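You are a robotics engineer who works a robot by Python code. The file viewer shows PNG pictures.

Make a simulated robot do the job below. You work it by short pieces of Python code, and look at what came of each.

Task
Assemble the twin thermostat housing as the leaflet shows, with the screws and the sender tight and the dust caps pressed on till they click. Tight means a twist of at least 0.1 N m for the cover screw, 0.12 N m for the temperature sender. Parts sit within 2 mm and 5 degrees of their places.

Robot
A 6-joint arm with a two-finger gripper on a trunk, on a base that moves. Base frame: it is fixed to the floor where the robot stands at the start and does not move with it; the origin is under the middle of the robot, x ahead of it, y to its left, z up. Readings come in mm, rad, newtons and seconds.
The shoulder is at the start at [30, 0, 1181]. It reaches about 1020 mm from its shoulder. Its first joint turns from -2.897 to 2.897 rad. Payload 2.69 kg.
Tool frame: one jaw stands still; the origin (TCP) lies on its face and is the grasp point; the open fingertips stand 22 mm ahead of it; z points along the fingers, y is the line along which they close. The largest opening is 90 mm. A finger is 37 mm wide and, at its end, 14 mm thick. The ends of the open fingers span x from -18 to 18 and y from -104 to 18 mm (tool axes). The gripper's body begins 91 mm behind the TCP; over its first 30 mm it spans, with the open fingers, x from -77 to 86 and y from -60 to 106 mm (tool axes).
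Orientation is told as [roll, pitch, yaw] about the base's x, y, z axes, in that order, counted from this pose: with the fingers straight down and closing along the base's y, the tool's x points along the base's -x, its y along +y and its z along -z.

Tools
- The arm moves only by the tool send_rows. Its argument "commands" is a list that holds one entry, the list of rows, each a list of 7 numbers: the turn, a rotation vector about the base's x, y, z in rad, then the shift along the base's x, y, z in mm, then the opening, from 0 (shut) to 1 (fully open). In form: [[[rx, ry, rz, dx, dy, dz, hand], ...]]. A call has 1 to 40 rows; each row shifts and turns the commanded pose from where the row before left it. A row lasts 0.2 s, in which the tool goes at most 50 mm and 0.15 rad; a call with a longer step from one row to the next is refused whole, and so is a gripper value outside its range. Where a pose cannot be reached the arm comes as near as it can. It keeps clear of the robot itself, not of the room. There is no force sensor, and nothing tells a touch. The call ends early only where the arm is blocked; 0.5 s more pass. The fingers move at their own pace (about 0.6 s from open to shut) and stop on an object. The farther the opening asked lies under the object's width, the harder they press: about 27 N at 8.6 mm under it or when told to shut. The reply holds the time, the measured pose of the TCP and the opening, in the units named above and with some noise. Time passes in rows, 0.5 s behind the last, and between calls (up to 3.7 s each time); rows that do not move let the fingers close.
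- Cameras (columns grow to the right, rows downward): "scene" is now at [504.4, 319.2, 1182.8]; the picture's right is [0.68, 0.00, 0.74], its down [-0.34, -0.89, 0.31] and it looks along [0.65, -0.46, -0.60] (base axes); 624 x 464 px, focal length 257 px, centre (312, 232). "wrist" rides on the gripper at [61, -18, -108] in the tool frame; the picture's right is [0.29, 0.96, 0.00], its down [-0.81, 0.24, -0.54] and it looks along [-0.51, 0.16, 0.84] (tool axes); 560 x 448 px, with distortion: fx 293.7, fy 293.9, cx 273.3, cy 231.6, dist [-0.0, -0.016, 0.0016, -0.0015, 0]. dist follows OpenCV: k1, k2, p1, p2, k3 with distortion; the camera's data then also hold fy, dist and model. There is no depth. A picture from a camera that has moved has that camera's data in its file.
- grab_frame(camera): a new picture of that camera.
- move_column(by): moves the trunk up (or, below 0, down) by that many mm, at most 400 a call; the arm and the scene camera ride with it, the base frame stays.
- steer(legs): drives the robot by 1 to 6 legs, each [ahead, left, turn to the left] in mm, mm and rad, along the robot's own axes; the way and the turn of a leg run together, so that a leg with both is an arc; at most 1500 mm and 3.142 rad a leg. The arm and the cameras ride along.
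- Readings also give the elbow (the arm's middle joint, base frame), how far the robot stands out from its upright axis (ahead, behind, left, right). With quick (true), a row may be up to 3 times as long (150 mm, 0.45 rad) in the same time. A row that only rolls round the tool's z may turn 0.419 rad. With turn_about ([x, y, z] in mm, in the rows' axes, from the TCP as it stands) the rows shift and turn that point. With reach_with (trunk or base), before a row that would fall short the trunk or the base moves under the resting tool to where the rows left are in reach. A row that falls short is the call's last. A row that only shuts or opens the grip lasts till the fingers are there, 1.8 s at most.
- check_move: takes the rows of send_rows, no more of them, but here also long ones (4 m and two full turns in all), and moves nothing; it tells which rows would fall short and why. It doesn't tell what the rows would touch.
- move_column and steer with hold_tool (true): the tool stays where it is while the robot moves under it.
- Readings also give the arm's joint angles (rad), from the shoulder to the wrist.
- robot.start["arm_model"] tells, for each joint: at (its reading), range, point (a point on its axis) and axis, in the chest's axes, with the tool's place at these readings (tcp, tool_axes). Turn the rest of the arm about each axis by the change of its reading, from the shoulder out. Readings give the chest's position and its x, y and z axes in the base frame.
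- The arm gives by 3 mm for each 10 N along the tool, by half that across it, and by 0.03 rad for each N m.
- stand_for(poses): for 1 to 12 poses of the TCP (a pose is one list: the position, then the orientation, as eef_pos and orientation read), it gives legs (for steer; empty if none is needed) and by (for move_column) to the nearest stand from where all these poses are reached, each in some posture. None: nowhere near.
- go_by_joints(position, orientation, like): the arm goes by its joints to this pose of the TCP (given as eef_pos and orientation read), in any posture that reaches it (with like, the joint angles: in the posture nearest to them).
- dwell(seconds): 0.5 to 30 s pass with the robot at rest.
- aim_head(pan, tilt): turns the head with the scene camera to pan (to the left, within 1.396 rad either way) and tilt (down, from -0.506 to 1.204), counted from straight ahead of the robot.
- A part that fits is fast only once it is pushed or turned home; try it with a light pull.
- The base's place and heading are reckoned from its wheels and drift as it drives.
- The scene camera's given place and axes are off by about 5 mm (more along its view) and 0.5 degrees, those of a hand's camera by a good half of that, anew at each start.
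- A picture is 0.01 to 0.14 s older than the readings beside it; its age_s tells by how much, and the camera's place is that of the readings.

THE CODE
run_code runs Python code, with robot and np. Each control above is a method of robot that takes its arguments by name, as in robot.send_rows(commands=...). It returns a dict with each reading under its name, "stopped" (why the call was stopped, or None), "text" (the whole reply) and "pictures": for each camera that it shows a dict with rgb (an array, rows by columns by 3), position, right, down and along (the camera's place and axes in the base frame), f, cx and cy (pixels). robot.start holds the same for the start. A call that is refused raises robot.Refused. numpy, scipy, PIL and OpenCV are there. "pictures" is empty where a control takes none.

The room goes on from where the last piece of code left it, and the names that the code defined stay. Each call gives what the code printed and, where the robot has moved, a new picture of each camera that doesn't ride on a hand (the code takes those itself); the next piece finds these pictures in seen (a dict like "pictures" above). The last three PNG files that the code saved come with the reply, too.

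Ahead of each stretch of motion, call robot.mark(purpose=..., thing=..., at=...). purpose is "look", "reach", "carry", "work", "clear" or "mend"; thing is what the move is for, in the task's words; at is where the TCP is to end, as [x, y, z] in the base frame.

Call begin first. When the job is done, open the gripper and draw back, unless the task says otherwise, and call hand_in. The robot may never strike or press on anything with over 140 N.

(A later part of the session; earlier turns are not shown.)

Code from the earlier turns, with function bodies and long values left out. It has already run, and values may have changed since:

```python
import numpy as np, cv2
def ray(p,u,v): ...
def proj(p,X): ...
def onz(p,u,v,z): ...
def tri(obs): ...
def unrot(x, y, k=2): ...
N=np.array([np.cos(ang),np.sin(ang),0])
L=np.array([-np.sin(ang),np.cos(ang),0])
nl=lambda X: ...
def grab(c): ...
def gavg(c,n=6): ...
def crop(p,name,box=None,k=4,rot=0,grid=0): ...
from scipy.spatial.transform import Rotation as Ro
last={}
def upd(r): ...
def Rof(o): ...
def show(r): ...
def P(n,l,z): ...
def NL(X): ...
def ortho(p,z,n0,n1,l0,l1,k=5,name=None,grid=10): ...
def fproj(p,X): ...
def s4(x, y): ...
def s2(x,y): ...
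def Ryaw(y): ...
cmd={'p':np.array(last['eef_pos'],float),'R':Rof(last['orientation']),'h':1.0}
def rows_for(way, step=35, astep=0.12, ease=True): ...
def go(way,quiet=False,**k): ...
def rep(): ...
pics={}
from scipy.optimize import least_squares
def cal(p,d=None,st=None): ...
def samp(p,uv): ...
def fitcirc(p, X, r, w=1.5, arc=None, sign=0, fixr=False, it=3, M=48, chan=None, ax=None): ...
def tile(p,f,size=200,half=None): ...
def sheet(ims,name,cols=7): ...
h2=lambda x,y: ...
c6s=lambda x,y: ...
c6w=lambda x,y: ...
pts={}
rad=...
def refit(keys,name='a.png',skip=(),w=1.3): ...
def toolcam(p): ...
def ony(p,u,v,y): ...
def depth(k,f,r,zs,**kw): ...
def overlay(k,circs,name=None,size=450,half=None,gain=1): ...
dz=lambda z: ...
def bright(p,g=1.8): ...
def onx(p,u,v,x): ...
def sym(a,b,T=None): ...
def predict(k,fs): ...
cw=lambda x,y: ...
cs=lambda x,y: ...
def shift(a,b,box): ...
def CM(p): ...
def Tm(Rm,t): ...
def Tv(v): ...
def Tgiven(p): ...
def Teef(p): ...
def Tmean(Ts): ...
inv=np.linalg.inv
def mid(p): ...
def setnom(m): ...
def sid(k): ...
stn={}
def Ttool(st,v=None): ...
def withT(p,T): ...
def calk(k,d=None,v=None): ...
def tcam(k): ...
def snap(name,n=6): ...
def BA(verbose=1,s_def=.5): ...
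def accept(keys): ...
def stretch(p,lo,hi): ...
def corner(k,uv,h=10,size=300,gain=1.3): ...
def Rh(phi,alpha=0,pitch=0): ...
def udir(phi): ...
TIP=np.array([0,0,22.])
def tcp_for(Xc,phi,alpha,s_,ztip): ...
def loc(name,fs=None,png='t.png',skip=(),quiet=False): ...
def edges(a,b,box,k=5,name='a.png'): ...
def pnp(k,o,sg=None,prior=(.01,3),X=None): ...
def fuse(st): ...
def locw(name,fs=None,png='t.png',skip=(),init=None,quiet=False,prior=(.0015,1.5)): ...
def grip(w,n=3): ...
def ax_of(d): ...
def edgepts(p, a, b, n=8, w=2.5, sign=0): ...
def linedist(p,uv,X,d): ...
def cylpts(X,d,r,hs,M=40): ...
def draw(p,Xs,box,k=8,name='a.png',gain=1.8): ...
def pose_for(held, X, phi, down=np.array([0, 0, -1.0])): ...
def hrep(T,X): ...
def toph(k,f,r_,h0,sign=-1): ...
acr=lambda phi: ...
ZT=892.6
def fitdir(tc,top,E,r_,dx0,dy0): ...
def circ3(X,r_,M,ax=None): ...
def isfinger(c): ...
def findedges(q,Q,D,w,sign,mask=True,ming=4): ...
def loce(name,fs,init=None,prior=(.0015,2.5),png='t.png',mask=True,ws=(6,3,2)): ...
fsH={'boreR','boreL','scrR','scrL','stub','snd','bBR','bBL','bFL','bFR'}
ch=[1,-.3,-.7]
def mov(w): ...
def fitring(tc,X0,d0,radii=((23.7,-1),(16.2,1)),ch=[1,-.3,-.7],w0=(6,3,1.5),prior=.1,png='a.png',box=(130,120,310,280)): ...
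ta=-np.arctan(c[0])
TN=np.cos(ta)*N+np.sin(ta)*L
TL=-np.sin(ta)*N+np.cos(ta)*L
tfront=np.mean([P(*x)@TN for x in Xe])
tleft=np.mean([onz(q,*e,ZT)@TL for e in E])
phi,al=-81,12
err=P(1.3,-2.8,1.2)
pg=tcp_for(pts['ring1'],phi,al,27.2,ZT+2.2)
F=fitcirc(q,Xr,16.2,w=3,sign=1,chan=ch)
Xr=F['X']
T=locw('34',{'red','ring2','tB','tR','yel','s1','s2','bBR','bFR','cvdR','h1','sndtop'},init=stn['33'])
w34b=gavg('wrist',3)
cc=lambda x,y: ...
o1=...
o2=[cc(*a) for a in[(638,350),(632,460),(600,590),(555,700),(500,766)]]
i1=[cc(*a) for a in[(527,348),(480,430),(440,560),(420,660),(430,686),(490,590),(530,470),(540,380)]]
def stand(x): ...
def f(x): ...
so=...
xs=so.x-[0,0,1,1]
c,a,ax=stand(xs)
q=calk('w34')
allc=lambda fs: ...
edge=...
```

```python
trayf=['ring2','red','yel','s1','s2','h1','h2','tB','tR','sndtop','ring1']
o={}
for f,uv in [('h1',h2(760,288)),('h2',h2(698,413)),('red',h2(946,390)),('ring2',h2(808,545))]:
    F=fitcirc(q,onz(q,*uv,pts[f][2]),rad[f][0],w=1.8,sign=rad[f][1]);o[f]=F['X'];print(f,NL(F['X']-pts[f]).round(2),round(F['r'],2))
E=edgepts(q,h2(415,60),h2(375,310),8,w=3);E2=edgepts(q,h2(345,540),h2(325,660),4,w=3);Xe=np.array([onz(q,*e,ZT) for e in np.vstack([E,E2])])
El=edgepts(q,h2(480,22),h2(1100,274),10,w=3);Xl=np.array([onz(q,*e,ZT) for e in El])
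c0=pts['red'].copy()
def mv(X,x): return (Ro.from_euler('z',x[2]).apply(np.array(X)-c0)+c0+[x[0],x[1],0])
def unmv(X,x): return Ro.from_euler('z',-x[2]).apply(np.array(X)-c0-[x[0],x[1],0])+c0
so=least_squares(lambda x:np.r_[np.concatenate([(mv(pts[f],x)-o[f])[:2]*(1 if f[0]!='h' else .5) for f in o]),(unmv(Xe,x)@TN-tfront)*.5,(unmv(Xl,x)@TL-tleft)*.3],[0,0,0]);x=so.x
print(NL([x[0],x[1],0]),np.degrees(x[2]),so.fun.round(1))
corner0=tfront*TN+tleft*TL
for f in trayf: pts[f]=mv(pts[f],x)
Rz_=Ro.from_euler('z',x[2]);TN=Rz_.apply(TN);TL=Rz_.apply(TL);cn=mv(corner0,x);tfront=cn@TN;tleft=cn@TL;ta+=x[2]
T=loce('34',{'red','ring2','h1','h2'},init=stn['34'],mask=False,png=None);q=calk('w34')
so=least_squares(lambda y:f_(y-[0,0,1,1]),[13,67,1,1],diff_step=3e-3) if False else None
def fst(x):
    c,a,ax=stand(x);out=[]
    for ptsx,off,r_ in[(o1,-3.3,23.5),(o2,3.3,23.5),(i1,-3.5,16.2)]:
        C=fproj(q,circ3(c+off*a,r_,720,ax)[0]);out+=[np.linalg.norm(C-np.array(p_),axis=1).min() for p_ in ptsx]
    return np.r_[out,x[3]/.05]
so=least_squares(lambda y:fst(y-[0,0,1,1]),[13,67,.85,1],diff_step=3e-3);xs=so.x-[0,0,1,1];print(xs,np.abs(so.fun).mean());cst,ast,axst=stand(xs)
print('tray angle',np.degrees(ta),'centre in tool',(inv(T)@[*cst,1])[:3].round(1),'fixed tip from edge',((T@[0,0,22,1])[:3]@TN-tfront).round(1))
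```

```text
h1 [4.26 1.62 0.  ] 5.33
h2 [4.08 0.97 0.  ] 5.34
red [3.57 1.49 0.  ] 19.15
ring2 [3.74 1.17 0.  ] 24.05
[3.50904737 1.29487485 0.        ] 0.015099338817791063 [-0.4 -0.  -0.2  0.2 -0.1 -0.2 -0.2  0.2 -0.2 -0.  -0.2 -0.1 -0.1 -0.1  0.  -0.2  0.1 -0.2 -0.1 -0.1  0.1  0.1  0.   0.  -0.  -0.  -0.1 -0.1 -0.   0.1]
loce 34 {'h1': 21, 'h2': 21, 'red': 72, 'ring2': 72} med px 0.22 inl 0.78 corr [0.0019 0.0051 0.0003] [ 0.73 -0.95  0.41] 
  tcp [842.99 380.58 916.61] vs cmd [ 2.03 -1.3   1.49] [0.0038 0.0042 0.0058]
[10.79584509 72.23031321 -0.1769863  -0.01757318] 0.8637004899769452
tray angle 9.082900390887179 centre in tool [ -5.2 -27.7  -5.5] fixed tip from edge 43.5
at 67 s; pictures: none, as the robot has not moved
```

```python
phi,al=-91,6.5;u=udir(phi);err=T[:3,3]-cmd['p'];err[2]=1.2
def tipat(xi,h,phi=phi,al=al): return np.array([cst[0],cst[1],ZT+h])-xi*udir(phi)-Rh(phi,al)@TIP-err
robot.mark(purpose='mend',thing='sealing ring',at=list(tipat(54,2.5)+err))
go([(cmd['p']+dz(10),None,None,10),(tipat(14,34),Rh(phi,al),None,12),(tipat(13,34),None,34/90),(tipat(13,34),None,24/90),(tipat(13,34),None,16/90),(tipat(23,33),None,None,4)],ease=False)
snap('35');crop(pics['w35'],'a.png',(120,90,380,330),k=3)
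```

```text
t 70.6 nl [837.  370.7 947. ] err [ 2.6 -1.1  0.7] rot err [-0.0014  0.0052  0.001 ] w 15.8 q [0.29, 0.164, 0.0, 2.239, 0.045, 0.632, 1.251] chest z 1040.2 None
at 71 s; pictures: scene, a.png
```

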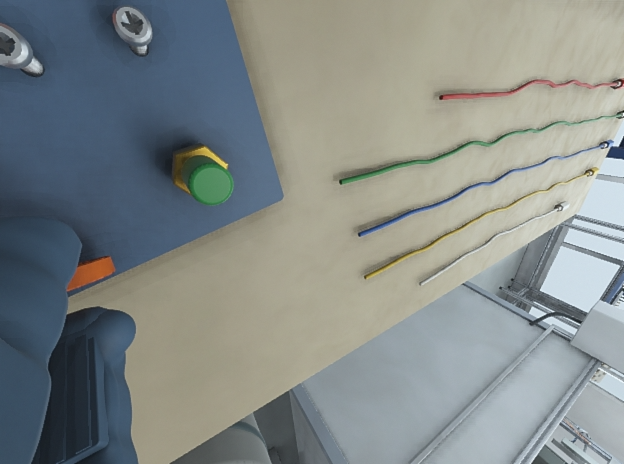

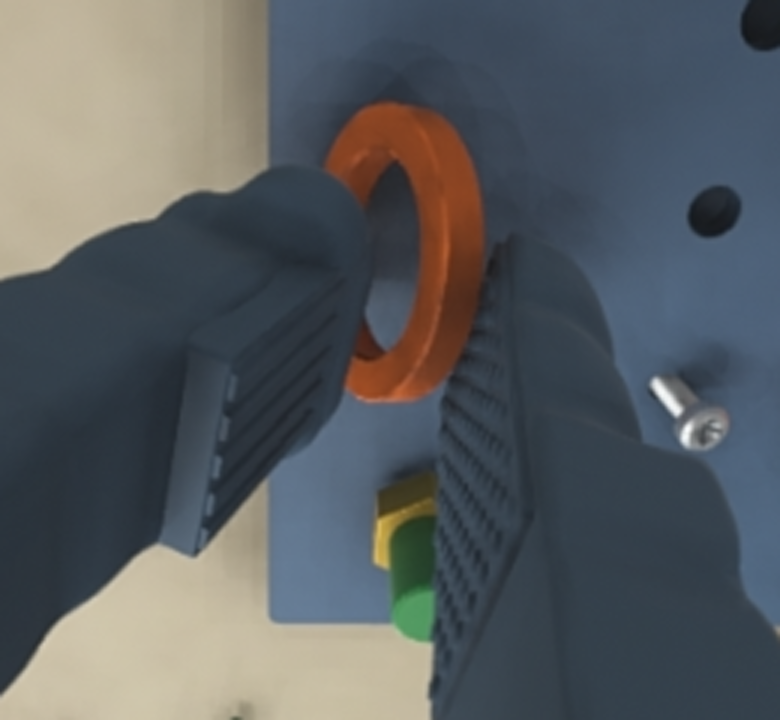

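```python
go([(tipat(25,30),None,66/90,2),(tipat(38,14),None,None,6),(tipat(53.5,3),None,None,4)],ease=False)
snap('36');T=loce('36',{'red','ring2','h1','h2'},init=stn['34'],mask=False,png=None)
q=calk('w36');Xr=cst+27*ast;Xr[2]=ZT+7.3
F=fitcirc(q,Xr,16.2,w=4,sign=1,chan=ch);F=fitcirc(q,F['X'],16.2,w=1.5,sign=1,chan=ch);Xr=F['X']
print('ring to edge',(Xr@TN-tfront).round(1),'r',F['r'],'ring in tool',(inv(T)@[*Xr,1])[:3].round(2),'tip h',((T@[0,0,22,1])[2]-ZT).round(2))
draw(q,[circ3(Xr,16.2,40)[0]],(60,80,340,290),4,'a.png',1.3);
```

```text
t 73.3 nl [866.1 368.1 919.2] err [ 1.2 -3.2  2.9] rot err [0.0012 0.0064 0.001 ] w 65.4 q [0.274, 0.272, 0.0, 2.183, 0.047, 0.579, 1.265] chest z 1040.2 None
loce 36 {'h1': 21, 'h2': 21, 'red': 72, 'ring2': 72} med px 0.25 inl 0.81 corr [-0.0002  0.0002  0.0022] [ 0.58  0.74 -0.6 ] 
  tcp [866.66 368.88 918.6 ] vs cmd [ 1.74 -2.44  2.34] [0.001  0.0066 0.0033]
ring to edge 37.9 r 16.24772241315617 ring in tool [  6.45 -25.94  16.02] tip h 4.13
at 73 s; pictures: scene, a.png
```

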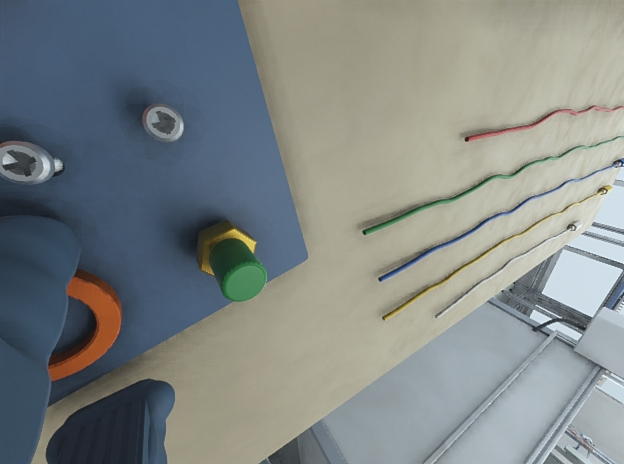

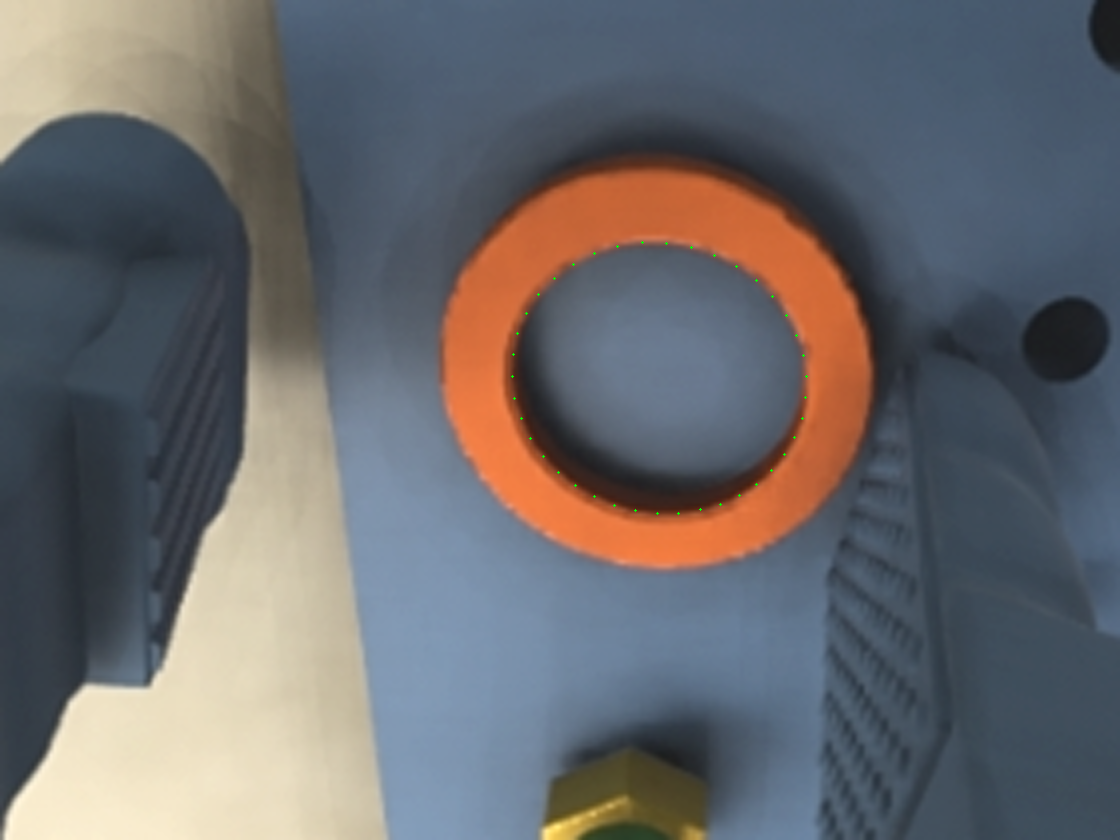

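```python
phi=-90+np.degrees(ta);u=udir(phi);err=P(1.7,-2.4,1.5)
Xg=Xr+u*(Xr@TN-tfront-20.5)
robot.mark(purpose='work',thing='sealing ring',at=list(tcp_for(Xg,phi,12,26.3,ZT+2.2)))
go([(tcp_for(Xr,phi,6.5,27.5,ZT+3)-err,Rh(phi,6.5),None,5),(tcp_for(Xr+8*u,phi,9,26.2,ZT+2.5)-err,Rh(phi,9),None,4),(tcp_for(Xg,phi,12,26.3,ZT+2.2)-err,Rh(phi,12),None,4)],ease=False)
snap('37');T=loce('37',{'red','ring2','h1','h2'},init=stn['34'],mask=False,png=None)
q=calk('w37');F=fitcirc(q,Xg,16.2,w=4,sign=1,chan=ch);F=fitcirc(q,F['X'],16.2,w=1.5,sign=1,chan=ch);Xr=F['X']
print('ring to edge',(Xr@TN-tfront).round(1),'r',F['r'],'ring in tool',(inv(T)@[*Xr,1])[:3].round(2),'tip h',((T@[0,0,22,1])[2]-ZT).round(2),'capsule bottom h',((T@[0,*mov(46)[2],1])[2]-ZT-11.4).round(2))
draw(q,[circ3(Xr,16.2,40)[0]],(60,80,340,290),4,'a.png',1.3);
```

```text
t 75.5 nl [847.8 377.8 918.5] err [ 2.6 -0.9  3.7] rot err [-0.0014  0.0037  0.0011] w 65.4 q [0.304, 0.206, 0.0, 2.3, 0.206, 0.454, 0.92] chest z 1040.2 None
loce 37 {'h1': 21, 'h2': 21, 'red': 72, 'ring2': 72} med px 0.21 inl 0.80 corr [-0.0003  0.0033  0.0011] [ 0.32 -1.07 -0.49] 
  tcp [848.14 376.71 918.01] vs cmd [ 2.94 -2.01  3.19] [-0.0017  0.007   0.0021]
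ring to edge 21.9 r 16.28128888015998 ring in tool [ -0.78 -24.86  13.38] tip h 3.86 capsule bottom h -3.74
at 76 s; pictures: scene, a.png
```

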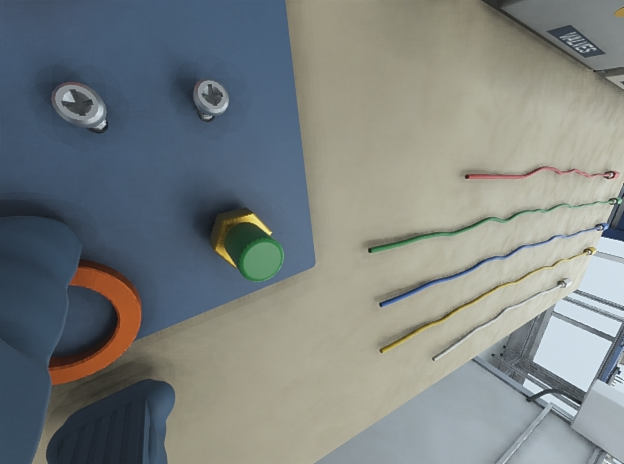

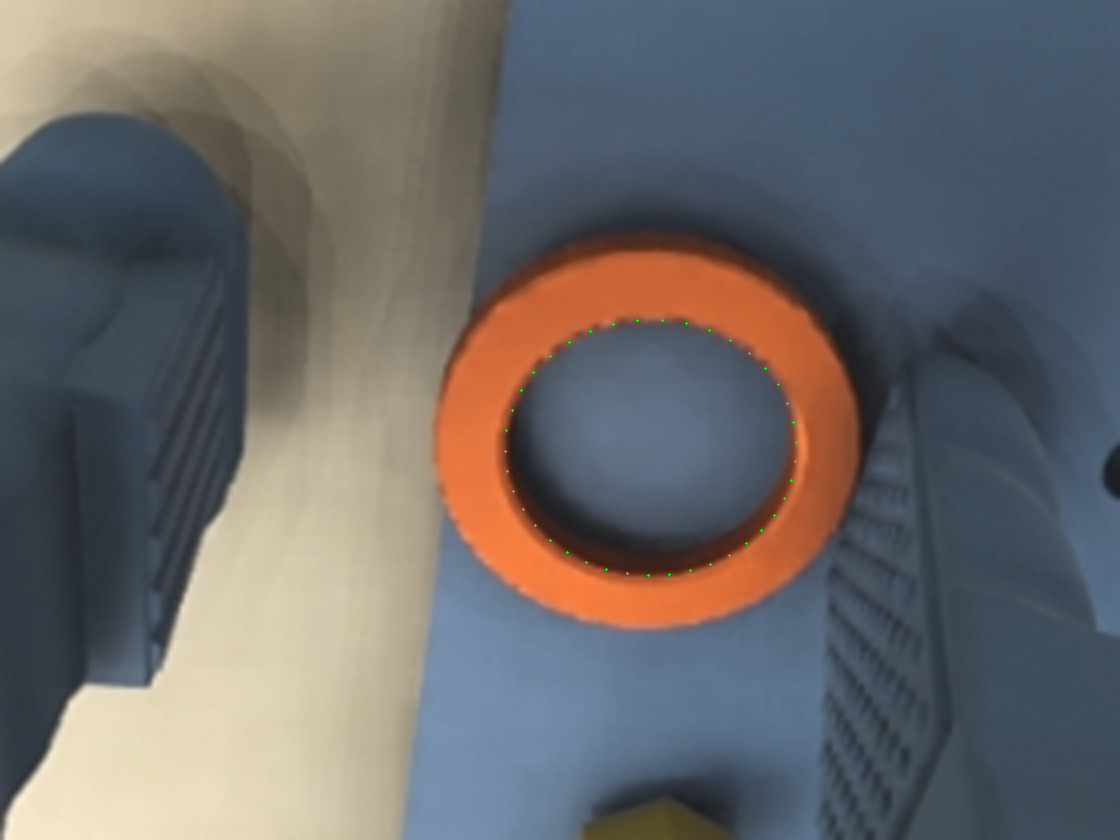

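```python
tipc=cmd['p']+cmd['R']@TIP+dz(.9)
go([(tipc-Rh(phi,13.5)@TIP,Rh(phi,13.5),53/90)],ease=False,quiet=True)
grip(43,1)
snap('38',10);T=loce('38',{'red','ring2','h1','h2'},init=stn['37'],mask=False,png=None)
print('ring in tool',(inv(T)@[*Xr,1])[:3].round(2),'tip h',((T@[0,0,22,1])[2]-ZT).round(2),'capsule bottom h',((T@[0,*mov(last['width'])[2],1])[2]-ZT-11.4).round(2))
X0=(inv(T)@[*Xr,1])[:3];d0=T[:3,:3].T@[0,0,-1.];print(d0)
rt,rd=fitring(tcam('w38'),X0,d0)
```

```text
t 77.2 nl [845.  376.5 918. ] err [ 0.3 -2.1  2.4] rot err [ 0.0029  0.0052 -0.0019] w 46.0 q [0.318, 0.199, 0.0, 2.316, 0.262, 0.435, 0.857] chest z 1040.2 None
loce 38 {'h1': 21, 'h2': 21, 'red': 72, 'ring2': 72} med px 0.24 inl 0.76 corr [0.0017 0.0012 0.0021] [ 2.21 -0.47  0.09] 
  tcp [847.18 376.06 918.09] vs cmd [ 2.53 -2.58  2.49] [0.0045 0.0064 0.0002]
ring in tool [ -0.45 -24.19  13.04] tip h 4.06 capsule bottom h -5.09
[-0.00345605 -0.22653995  0.97399574]
ring [ -0.04 -24.22  12.92] [-0.021 -0.23   0.973] sd [0.089 0.037 0.195 0.005 0.005] med 0.169291369923203 146
at 77 s; pictures: scene, a.png
```

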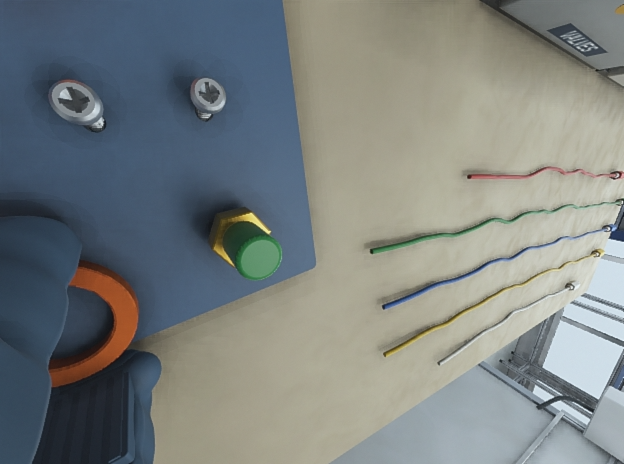

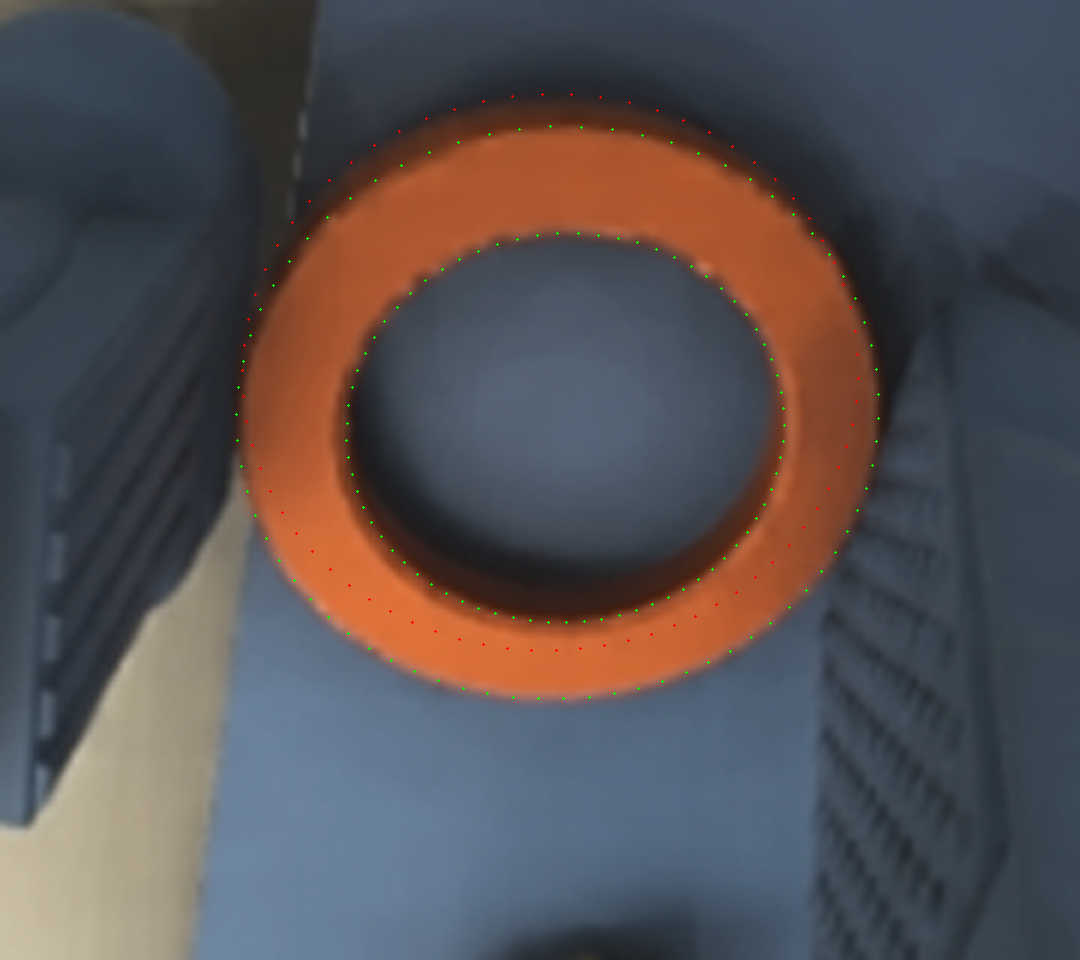

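```python
robot.mark(purpose='carry',thing='sealing ring',at=list(pts['boreL']+dz(22)+25*N))
go([(cmd['p']+dz(9),None,None,4.5),(cmd['p']+dz(45)+10*L,None,None,19)],ease=False)
snap('39',10);rt,rd=fitring(tcam('w39'),rt,rd)
```

```text
t 78.5 nl [845.9 387.  962.6] err [ 1.3 -1.7  2. ] rot err [ 0.0029  0.0052 -0.0019] w 46.0 q [0.29, 0.106, 0.0, 2.278, 0.195, 0.559, 0.956] chest z 1040.1 None
ring [ -0.07 -24.26  13.14] [-0.034 -0.227  0.973] sd [0.089 0.04  0.186 0.006 0.006] med 0.20113029554789202 132
at 79 s; pictures: scene, a.png
```

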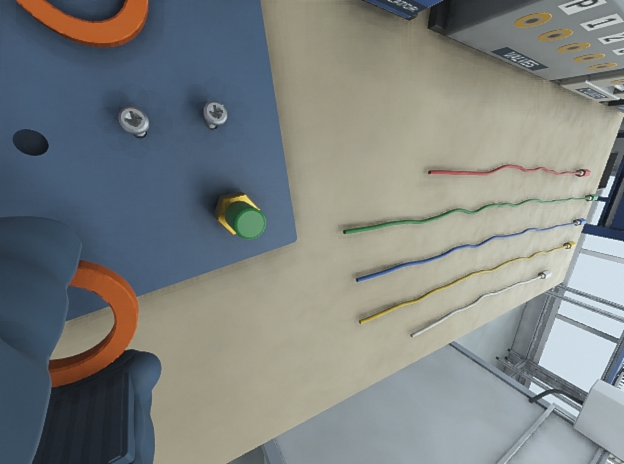

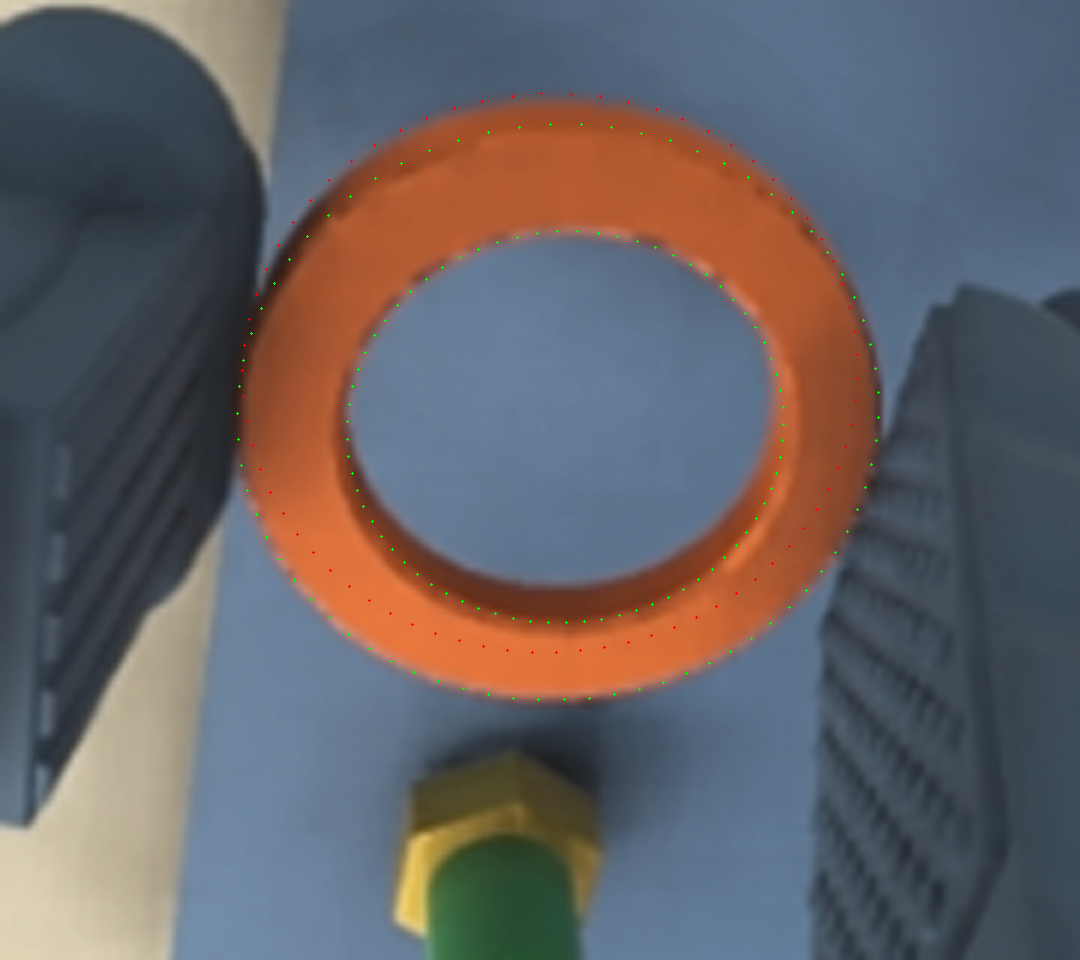

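```python
rt=np.array([-.2,-24.2,13.0]);rd=np.array([-.005,-.228,.9737]);held={'X':rt+7*rd,'d':rd}
phi=-90;u=udir(phi);beta=np.radians(8.3)
dn=-np.cos(beta)*dz(1)+np.sin(beta)*u      # ring's axis, pointing down; moving side up
B=pts['boreL']
pp,Rp=pose_for(held,B+dz(.6+7)+2.5*u,phi,dn);print(NL(pp),'tool z',NL(Rp[:,2]))
err=P(1.5,-2,1.5)
go([(P(848,440,988),None,None),(pp-err+dz(28)-25*L,Rp,None),(pp-err,None,None,10)])
snap('40');T=loce('40',(fsH|{'dowLt'})-{'boreL'},init=[0,0,0,*P(.5,-.5,0)]);e=hrep(T,B)
```

```text
[846.22270478 675.73364581 960.22095807] tool z [ 0.08504975  0.00491663 -0.99636457]
t 82.5 nl [845.8 676.5 960. ] err [ 1.1 -1.2  1.3] rot err [ 0.0013 -0.0024 -0.0019] w 46.0 q [-0.464, 0.222, 0.0, 2.108, -0.049, 0.728, 2.063] chest z 1040.2 None
loce 40 {'bBL': 20, 'boreR': 72, 'dowLt': 10, 'scrL': 20, 'scrR': 20, 'snd': 24} med px 0.11 inl 0.99 corr [0.0015 0.0002 0.0004] [ 0.74 -1.17  0.41] 
  tcp [846.55 675.33 960.41] vs cmd [ 1.82 -2.4   1.69] [ 0.0029 -0.0022 -0.0015]
held point - target [-2.15 -0.29  7.76] axis [-0.143  0.004 -0.99 ]
at 83 s; pictures: scene, t.png
```

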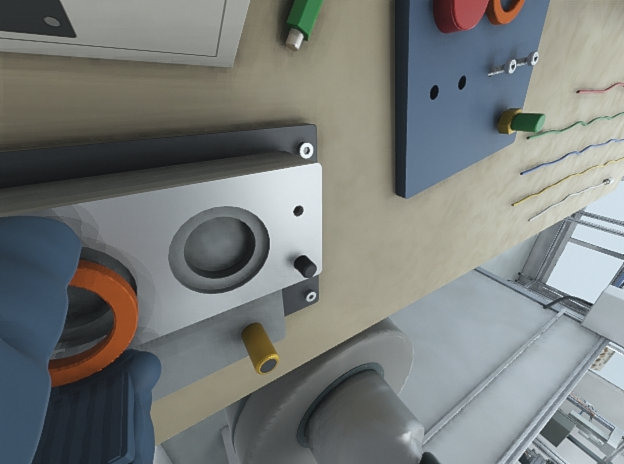

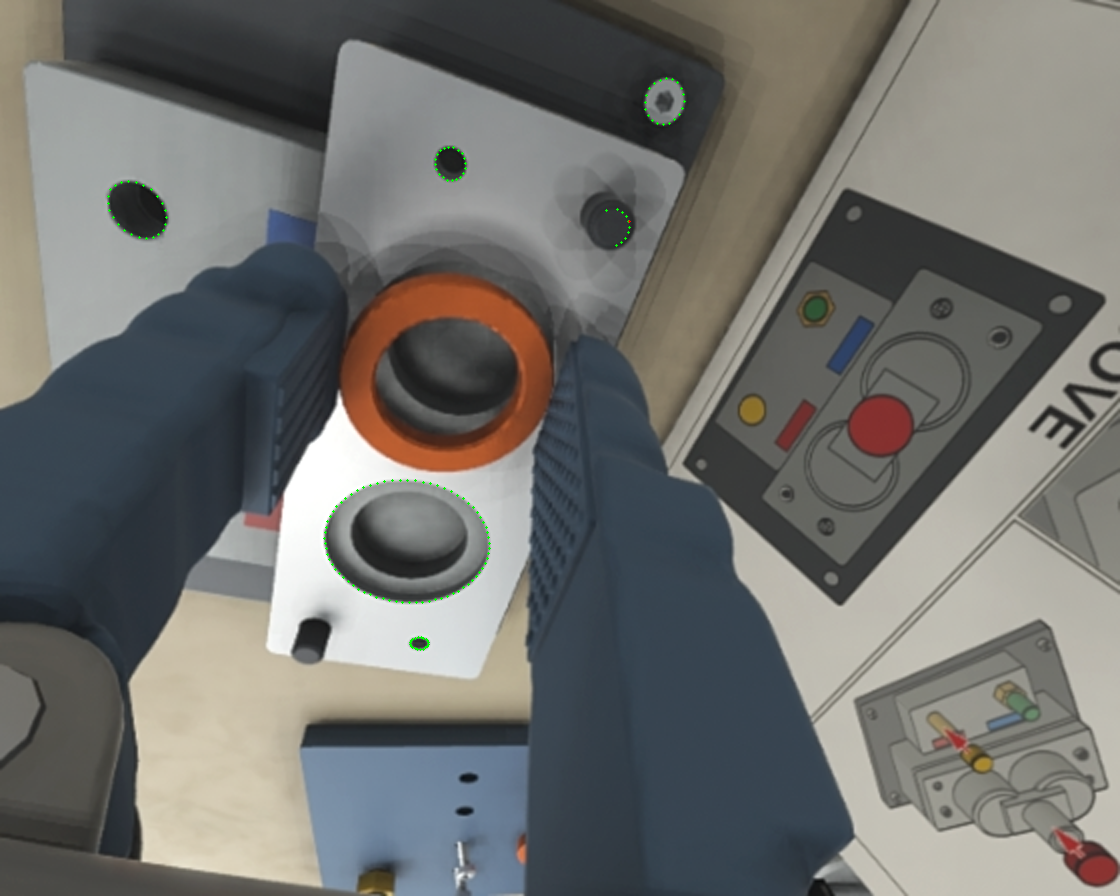

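```python
p0=cmd['p']-e
go([(p0+P(-1.8,0,2.6),None,None,2.7),(p0+P(.1,0,1.8),None,None,1.1),(p0+P(.2,0,.9),None,None,1)],ease=False)
snap('41');T=loce('41',(fsH|{'dowLt'})-{'boreL'},init=stn['40'],png=None);e=hrep(T,B)
print('tip h',((T@[0,0,22,1])[2]-B[2]).round(2),'capsule bottom h',((T@[0,*mov(last['width'])[2],1])[2]-B[2]-11.4).round(2))
fitring(tcam('w41'),rt,rd);
```

```text
t 83.8 nl [848.3 678.1 952. ] err [1.3 0.1 0.1] rot err [ 0.0004 -0.0021 -0.0009] w 46.0 q [-0.463, 0.237, 0.0, 2.11, -0.051, 0.712, 2.063] chest z 1040.2 None
loce 41 {'bBL': 20, 'boreR': 72, 'dowLt': 12, 'scrL': 20, 'scrR': 20, 'snd': 24} med px 0.12 inl 0.99 corr [ 0.0024  0.     -0.0006] [ 0.51 -2.28  1.76] 
  tcp [848.85 675.79 953.76] vs cmd [ 1.78 -2.23  1.9 ] [ 0.0028 -0.0021 -0.0015]
held point - target [0.16 0.17 1.11] axis [-0.143  0.003 -0.99 ]
tip h 1.16 capsule bottom h 0.5
ring [ -0.2  -24.32  13.4 ] [-0.017 -0.218  0.976] sd [0.095 0.032 0.221 0.006 0.005] med 0.2082557718054477 146
at 84 s; pictures: scene, a.png
```

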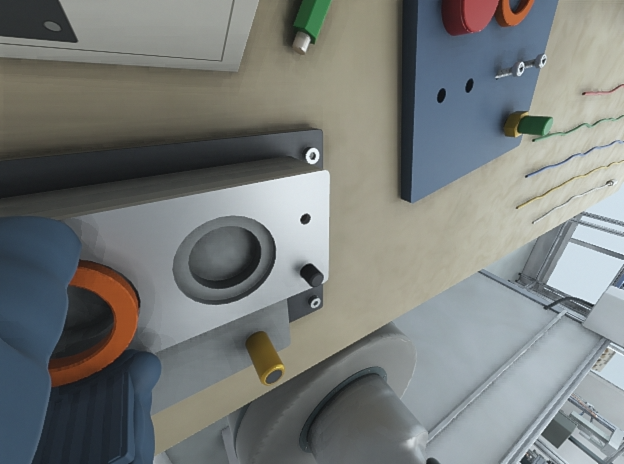

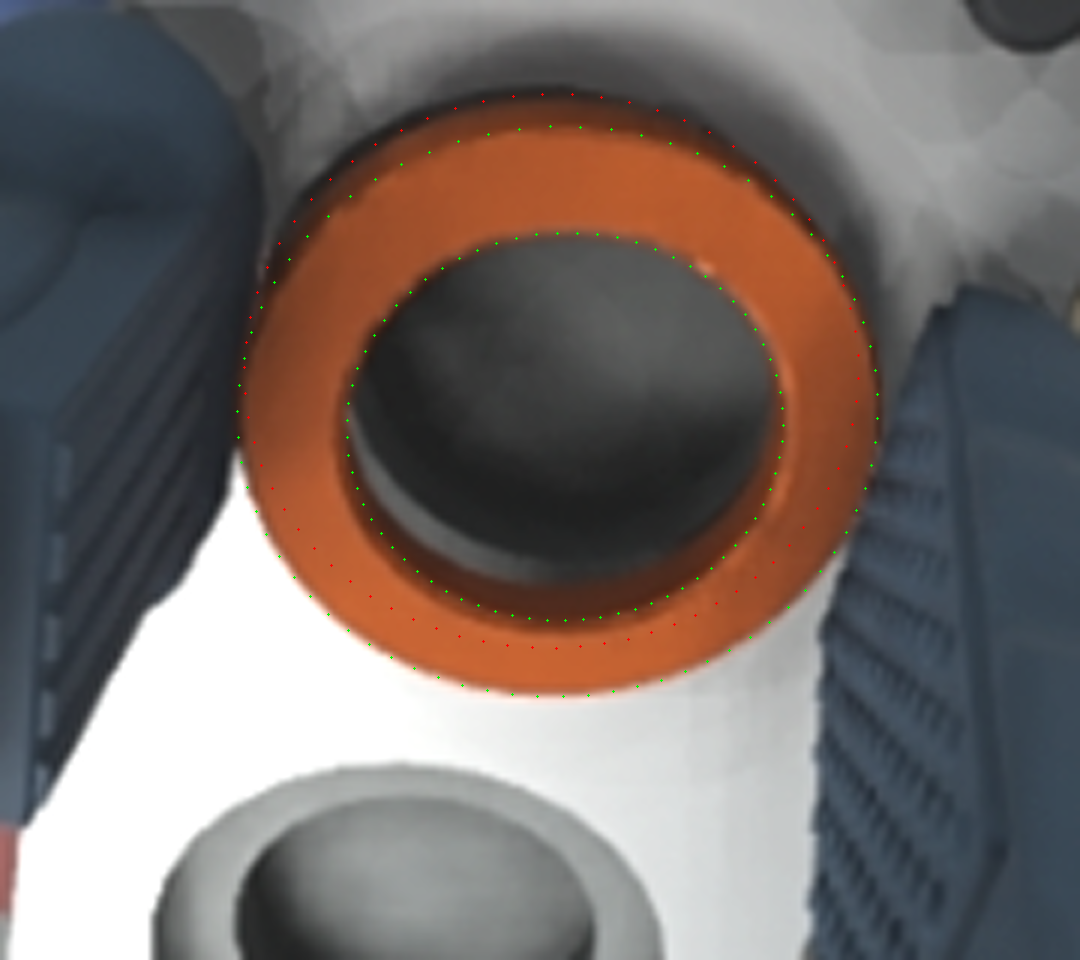

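```python
grip(54,1)
snap('42');T=loce('42',(fsH|{'dowLt'})-{'boreL'},init=stn['41'],png=None)
X0=(inv(T)@[*(B+dz(3.2)),1])[:3];d0=T[:3,:3].T@[0,0,-1.]
x_,d_=fitring(tcam('w42'),X0,d0);print('ring top - bore',NL((T@[*x_,1])[:3]-B).round(2),'axis',NL(T[:3,:3]@d_).round(3))
```

```text
t 84.6 nl [848.1 677.9 951.6] err [ 1.  -0.1 -0.3] rot err [ 0.001  -0.0002 -0.0009] w 54.4 q [-0.463, 0.237, 0.0, 2.11, -0.051, 0.712, 2.063] chest z 1040.2 None
loce 42 {'bBL': 20, 'boreR': 72, 'dowLt': 13, 'scrL': 20, 'scrR': 20, 'snd': 24} med px 0.12 inl 0.99 corr [ 0.0014 -0.0006 -0.0007] [ 0.53 -2.34  1.66] 
  tcp [848.62 675.55 953.26] vs cmd [ 1.54 -2.48  1.4 ] [ 0.0024 -0.0008 -0.0016]
ring [ -0.27 -25.69  18.71] [-0.034 -0.08   0.996] sd [0.076 0.028 0.178 0.007 0.005] med 0.16541534034157068 146
ring top - bore [-0.1  -0.14  1.75] axis [ 0.005 -0.026 -1.   ]
at 85 s; pictures: scene, a.png
```

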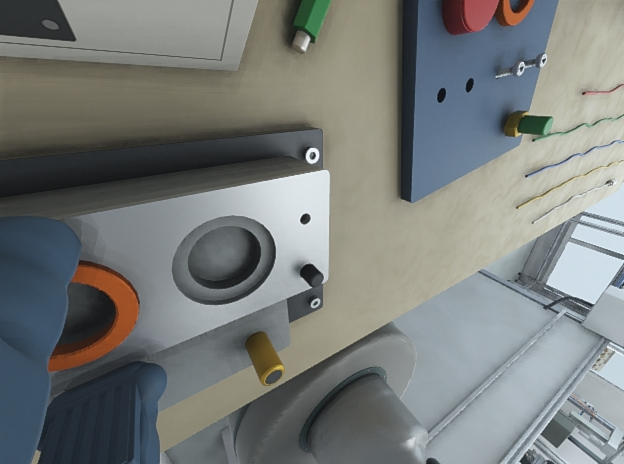

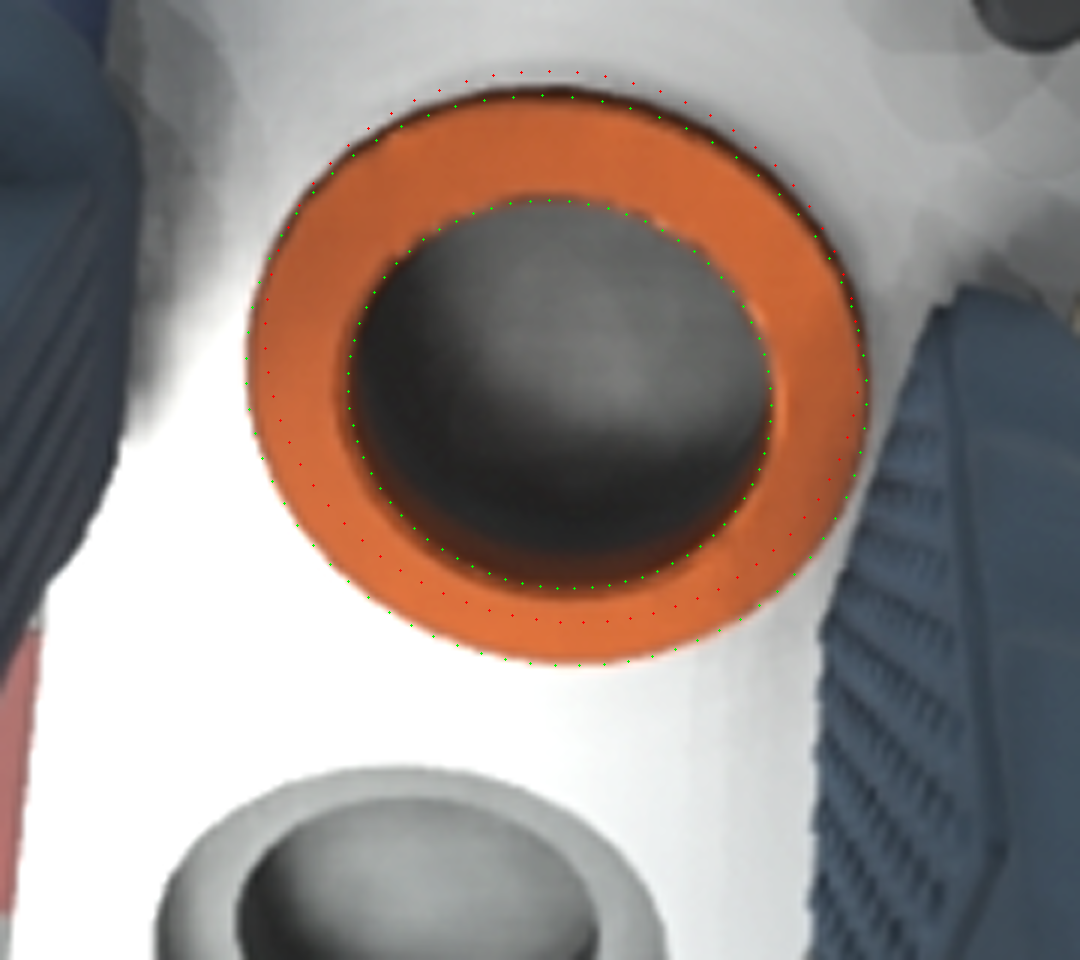

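```python
for k,f in [('s4','boreR'),('w14','boreR'),('w24','boreL'),('w5','boreR'),('w41','boreR'),('s5','boreR')]:
    q=calk(k);best=None
    for d in np.arange(3,7.6,.25):
        for r_ in np.arange(16,18.1,.25):
            Q,D=circ3(pts[f]-dz(d),r_,60);c1=samp(q,fproj(q,Q+.3*D));c2=samp(q,fproj(q,Q-.3*D));sc=np.median((c1-c2).mean(1))
            if best is None or sc>best[0]:best=(round(float(sc),1),d,r_)
    print(k,best)
print(toph('w24','boreL',17,-5,1),toph('w14','boreR',17,-5,1),toph('w5','boreR',17,-5,1))
```

```text
s4 (44.4, np.float64(4.0), np.float64(17.25))
w14 (32.6, np.float64(4.25), np.float64(17.5))
w24 (35.8, np.float64(4.0), np.float64(17.25))
w5 (21.4, np.float64(4.0), np.float64(17.5))
w41 (41.9, np.float64(4.0), np.float64(17.25))
s5 (28.5, np.float64(4.0), np.float64(17.25))
(np.float64(-3.92), array([-0.01, -0.04]), np.float64(17.45)) (np.float64(-4.19), array([0.  , 0.01]), np.float64(17.52)) (np.float64(-4.01), array([-0.02, -0.04]), np.float64(17.45))
at 85 s; pictures: none, as the robot has not moved
```

```python
def orange(p):
    img=dict(p);g=p['rgb'].astype(float);g=g[...,0]/(g.sum(2)+20)*400;img['rgb']=np.repeat(g[...,None],3,2);return img
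def silfit(q,c0,a0,t0=6.5,free_axis=True,ch_=.6,outer=True):
    # silhouette of a ring (outer hull and the opening) against a plain background
    img=orange(q);e1,e2=ax_of(a0) if abs(a0[0])<.9 else (np.cross([0,0,1],a0)/np.linalg.norm(np.cross([0,0,1],a0)),None)
    e2=np.cross(a0,e1)
    def model(x):
        a=a0+x[3]*e1+x[4]*e2;a=a/np.linalg.norm(a);f1=e1-a*(e1@a);f1/=np.linalg.norm(f1);ax=(f1,np.cross(a,f1));c=c0+x[:3];t,R_,ri=x[5:8]
        pr=lambda h,r_:fproj(q,circ3(c+h*a,r_,180,ax)[0])
        return [pr(-t/2,R_-ch_),pr(-t/2+ch_,R_),pr(t/2-ch_,R_),pr(t/2,R_-ch_)],[pr(-t/2,ri+ch_),pr(-t/2+ch_,ri),pr(t/2-ch_,ri),pr(t/2,ri+ch_)]
    def sd(C,p): 
        return np.array([cv2.pointPolygonTest(C.astype(np.float32),(float(a),float(b)),True) for a,b in p])
    def hull(Cs): return cv2.convexHull(np.vstack(Cs).astype(np.float32))[:,0]
    x=np.r_[0,0,0,0,0,t0,23.7,16.]
    g=img['rgb'][...,0];from scipy.ndimage import zoom
    O,I=model(x);H=hull(O);x0,y0=np.floor(H.min(0)-8).astype(int);x1,y1=np.ceil(H.max(0)+8).astype(int)
    G=cv2.resize(g[y0:y1,x0:x1].astype(np.float32),None,fx=8,fy=8,interpolation=cv2.INTER_CUBIC);thr=(np.percentile(G,10)+np.percentile(G,90))/2
    cs,hi=cv2.findContours((G>thr).astype(np.uint8),cv2.RETR_CCOMP,cv2.CHAIN_APPROX_NONE);cs=sorted(cs,key=cv2.contourArea,reverse=True)
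    cv=lambda c:(c[::12,0]+.5)/8-.5+[x0,y0]
    Eo=cv(cs[0]);Ei=cv(cs[1]) if len(cs)>1 and cv2.contourArea(cs[1])>3000 else np.zeros((0,2))
    def res(y):
        x=y-1;O,I=model(x);r1=sd(hull(O),Eo);r2=np.min([sd(C,Ei) for C in I],0) if len(Ei) else []
        return np.r_[r1/.3,np.array(r2)/.3,(x[6]-23.7)/.15,(x[7]-16)/.5,x[3:5]/.05]
    so=least_squares(res,x+1,diff_step=2e-3,loss='soft_l1');x=so.x-1
    print('shift',x[:3].round(2),'tilt',x[3:5].round(3),'t,R,ri',x[5:].round(2),'med',np.median(np.abs(so.fun))*.3,len(Eo),len(Ei));return x
x=silfit(calk('w34'),cst,ast)
x=silfit(tcam('w39'),rt+3.3*rd,rd)
q=calk('w28');x=silfit(q,np.r_[unmv(pts['ring1'],[0,0,0])[:2]-P(3.5,1.3,0)[:2],896.5],np.array([0,0,-1.]));print('centre z',896.5+x[2])
```

```text
shift [-0.19  1.61  2.34] tilt [0.005 0.017] t,R,ri [ 6.84 23.7  16.  ] med 0.09785473416409948 182 0
shift [ 0.01  0.11 -0.48] tilt [-0.024 -0.002] t,R,ri [ 6.77 23.69 16.44] med 0.13456119350540324 197 125
shift [-0.03  0.24  2.62] tilt [-0.009  0.014] t,R,ri [ 4.05 23.7  15.93] med 0.09873529162595214 182 117
centre z 899.1236175405395
at 85 s; pictures: none, as the robot has not moved
```

```python
def pressring(B,phi,err):
    u=udir(phi);Rq=Rh(phi,7.2);pt=lambda h:tcp_for(B,phi,7.2,20,B[2]+2.3+h)-err
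    robot.mark(purpose='work',thing='sealing ring',at=list(pt(0)+err))
    go([(cmd['p']+dz(6)-.8*u,None,None,3.1),(pt(4),Rq,28/90,3),(pt(-3.2),None,None,2.5)],ease=False)
pressring(B,-90,P(1.6,-2.4,1.5))
snap('43');T=loce('43',(fsH|{'dowLt'})-{'boreL'},init=stn['42'],png=None)
print('tip h',((T@[0,0,22,1])[2]-B[2]).round(2),'capsule bottom h',((T@[0,*mov(last['width'])[2],1])[2]-B[2]-11.4).round(2))
crop(pics['w43'],'a.png',(130,100,340,280),k=4)
# ring 2: tray coordinates and the neighbours
def TP(a,b,z=0): return (tfront+a)*TN+(tleft-b)*TL+dz(z)
def TC(X): return np.array([X@TN-tfront,tleft-X@TL,X[2]])
for f in trayf: print(f,TC(pts[f]).round(1))
```

```text
t 86.4 nl [841.2 676.4 954.1] err [ 0.9 -1.7  4. ] rot err [ 0.0005  0.0016 -0.0044] w 28.3 q [-0.482, 0.211, 0.0, 2.147, -0.093, 0.672, 2.115] chest z 1041.3 None
loce 43 {'bBL': 20, 'boreR': 72, 'dowLt': 7, 'scrL': 20, 'scrR': 20, 'snd': 24} med px 0.10 inl 0.99 corr [ 0.0021 -0.0004  0.0019] [ 0.71 -0.92  0.92] 
  tcp [841.93 675.43 955.02] vs cmd [ 1.58 -2.59  4.92] [ 0.0026  0.0012 -0.0025]
tip h 2.51 capsule bottom h 1.53
ring2 [143.4 102.7 899.9]
red [140.8  40.4 909.1]
yel [156.  155.5 909.1]
s1 [ 84.9 105.2 910.1]
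s2 [ 85.1 140.4 910.1]
h1 [ 84.8  30.1 892.6]
h2 [ 85.1  64.8 892.6]
tB [210.3  34.9 927.2]
tR [210.8 105.5 927.2]
sndtop [ 36.7 139.3 928.2]
ring1 [ 38.6  67.6 899.9]
at 86 s; pictures: scene, a.png
```

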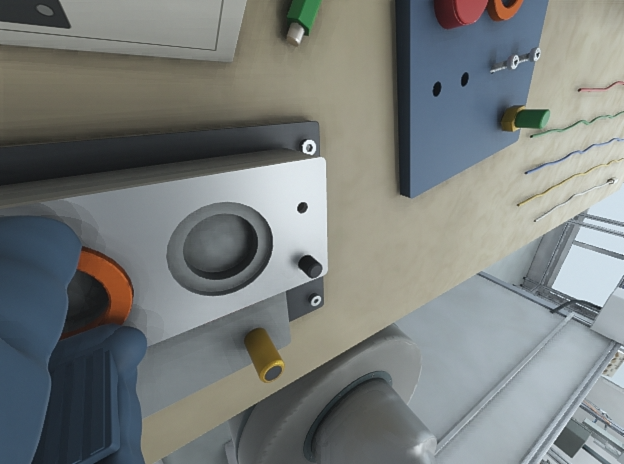

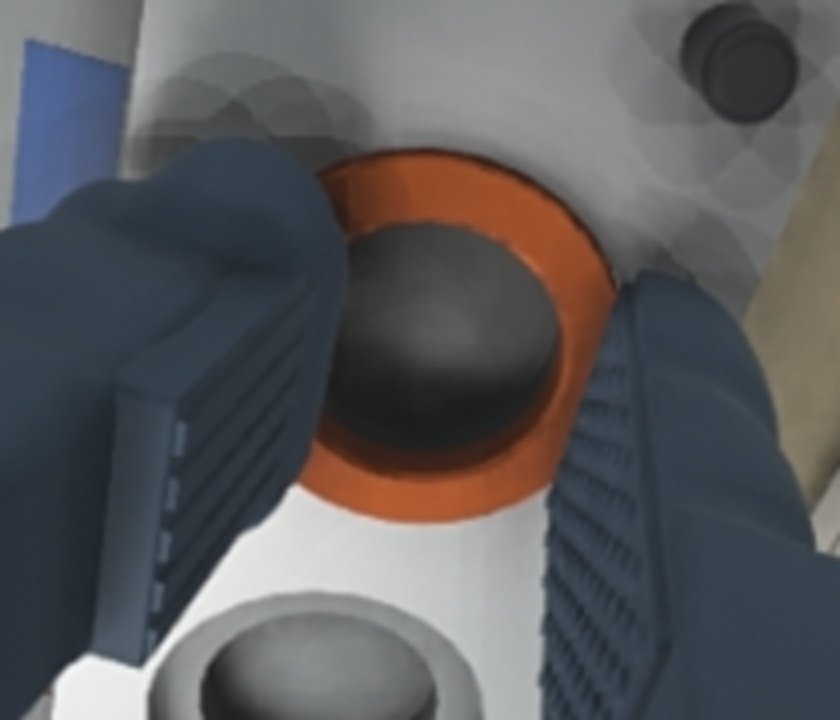

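```python
pts['ringL']=B+dz(1.9);rad['ringL']=(23.7,0)
phi=-90+np.degrees(ta)-36.87;u=udir(phi);print(phi,TC(TP(0,0)+u*100))
pg=tcp_for(pts['ring2'],phi,4.5,27.5,ZT+3.2)
robot.mark(purpose='reach',thing='sealing ring',at=list(pg))
err=P(1.7,-2.4,1.5)
go([(cmd['p']+dz(32),None,None,16),(P(880,500,990),Rh(-105,5),62/90),(pg+dz(50)+P(-8,15,0),Rh(phi,4.5),None),(pg+dz(22)-err,None,None,15)])
snap('44');T=loce('44',{'red','ring2','h1','h2','yel'},init=[0,0,0,*P(.7,-1,0)],mask=False)
```

```text
-117.78709960911283 [-79.99989281 -60.00014291   0.        ]
t 91.1 nl [974.3 351.5 937.9] err [ 1.5 -0.6 -0.3] rot err [-0.001   0.0032  0.0026] w 62.3 q [0.229, 0.464, 0.0, 1.799, -0.03, 0.801, 1.834] chest z 1039.7 None
loce 44 {'h1': 21, 'red': 51, 'ring2': 72, 'yel': 28} med px 0.22 inl 0.76 corr [-0.0037 -0.0006  0.0037] [ 0.11 -0.2   0.56] 
  tcp [974.4  351.32 938.46] vs cmd [ 1.63 -0.82  0.23] [-0.0046  0.0027  0.0063]
at 91 s; pictures: scene, t.png
```

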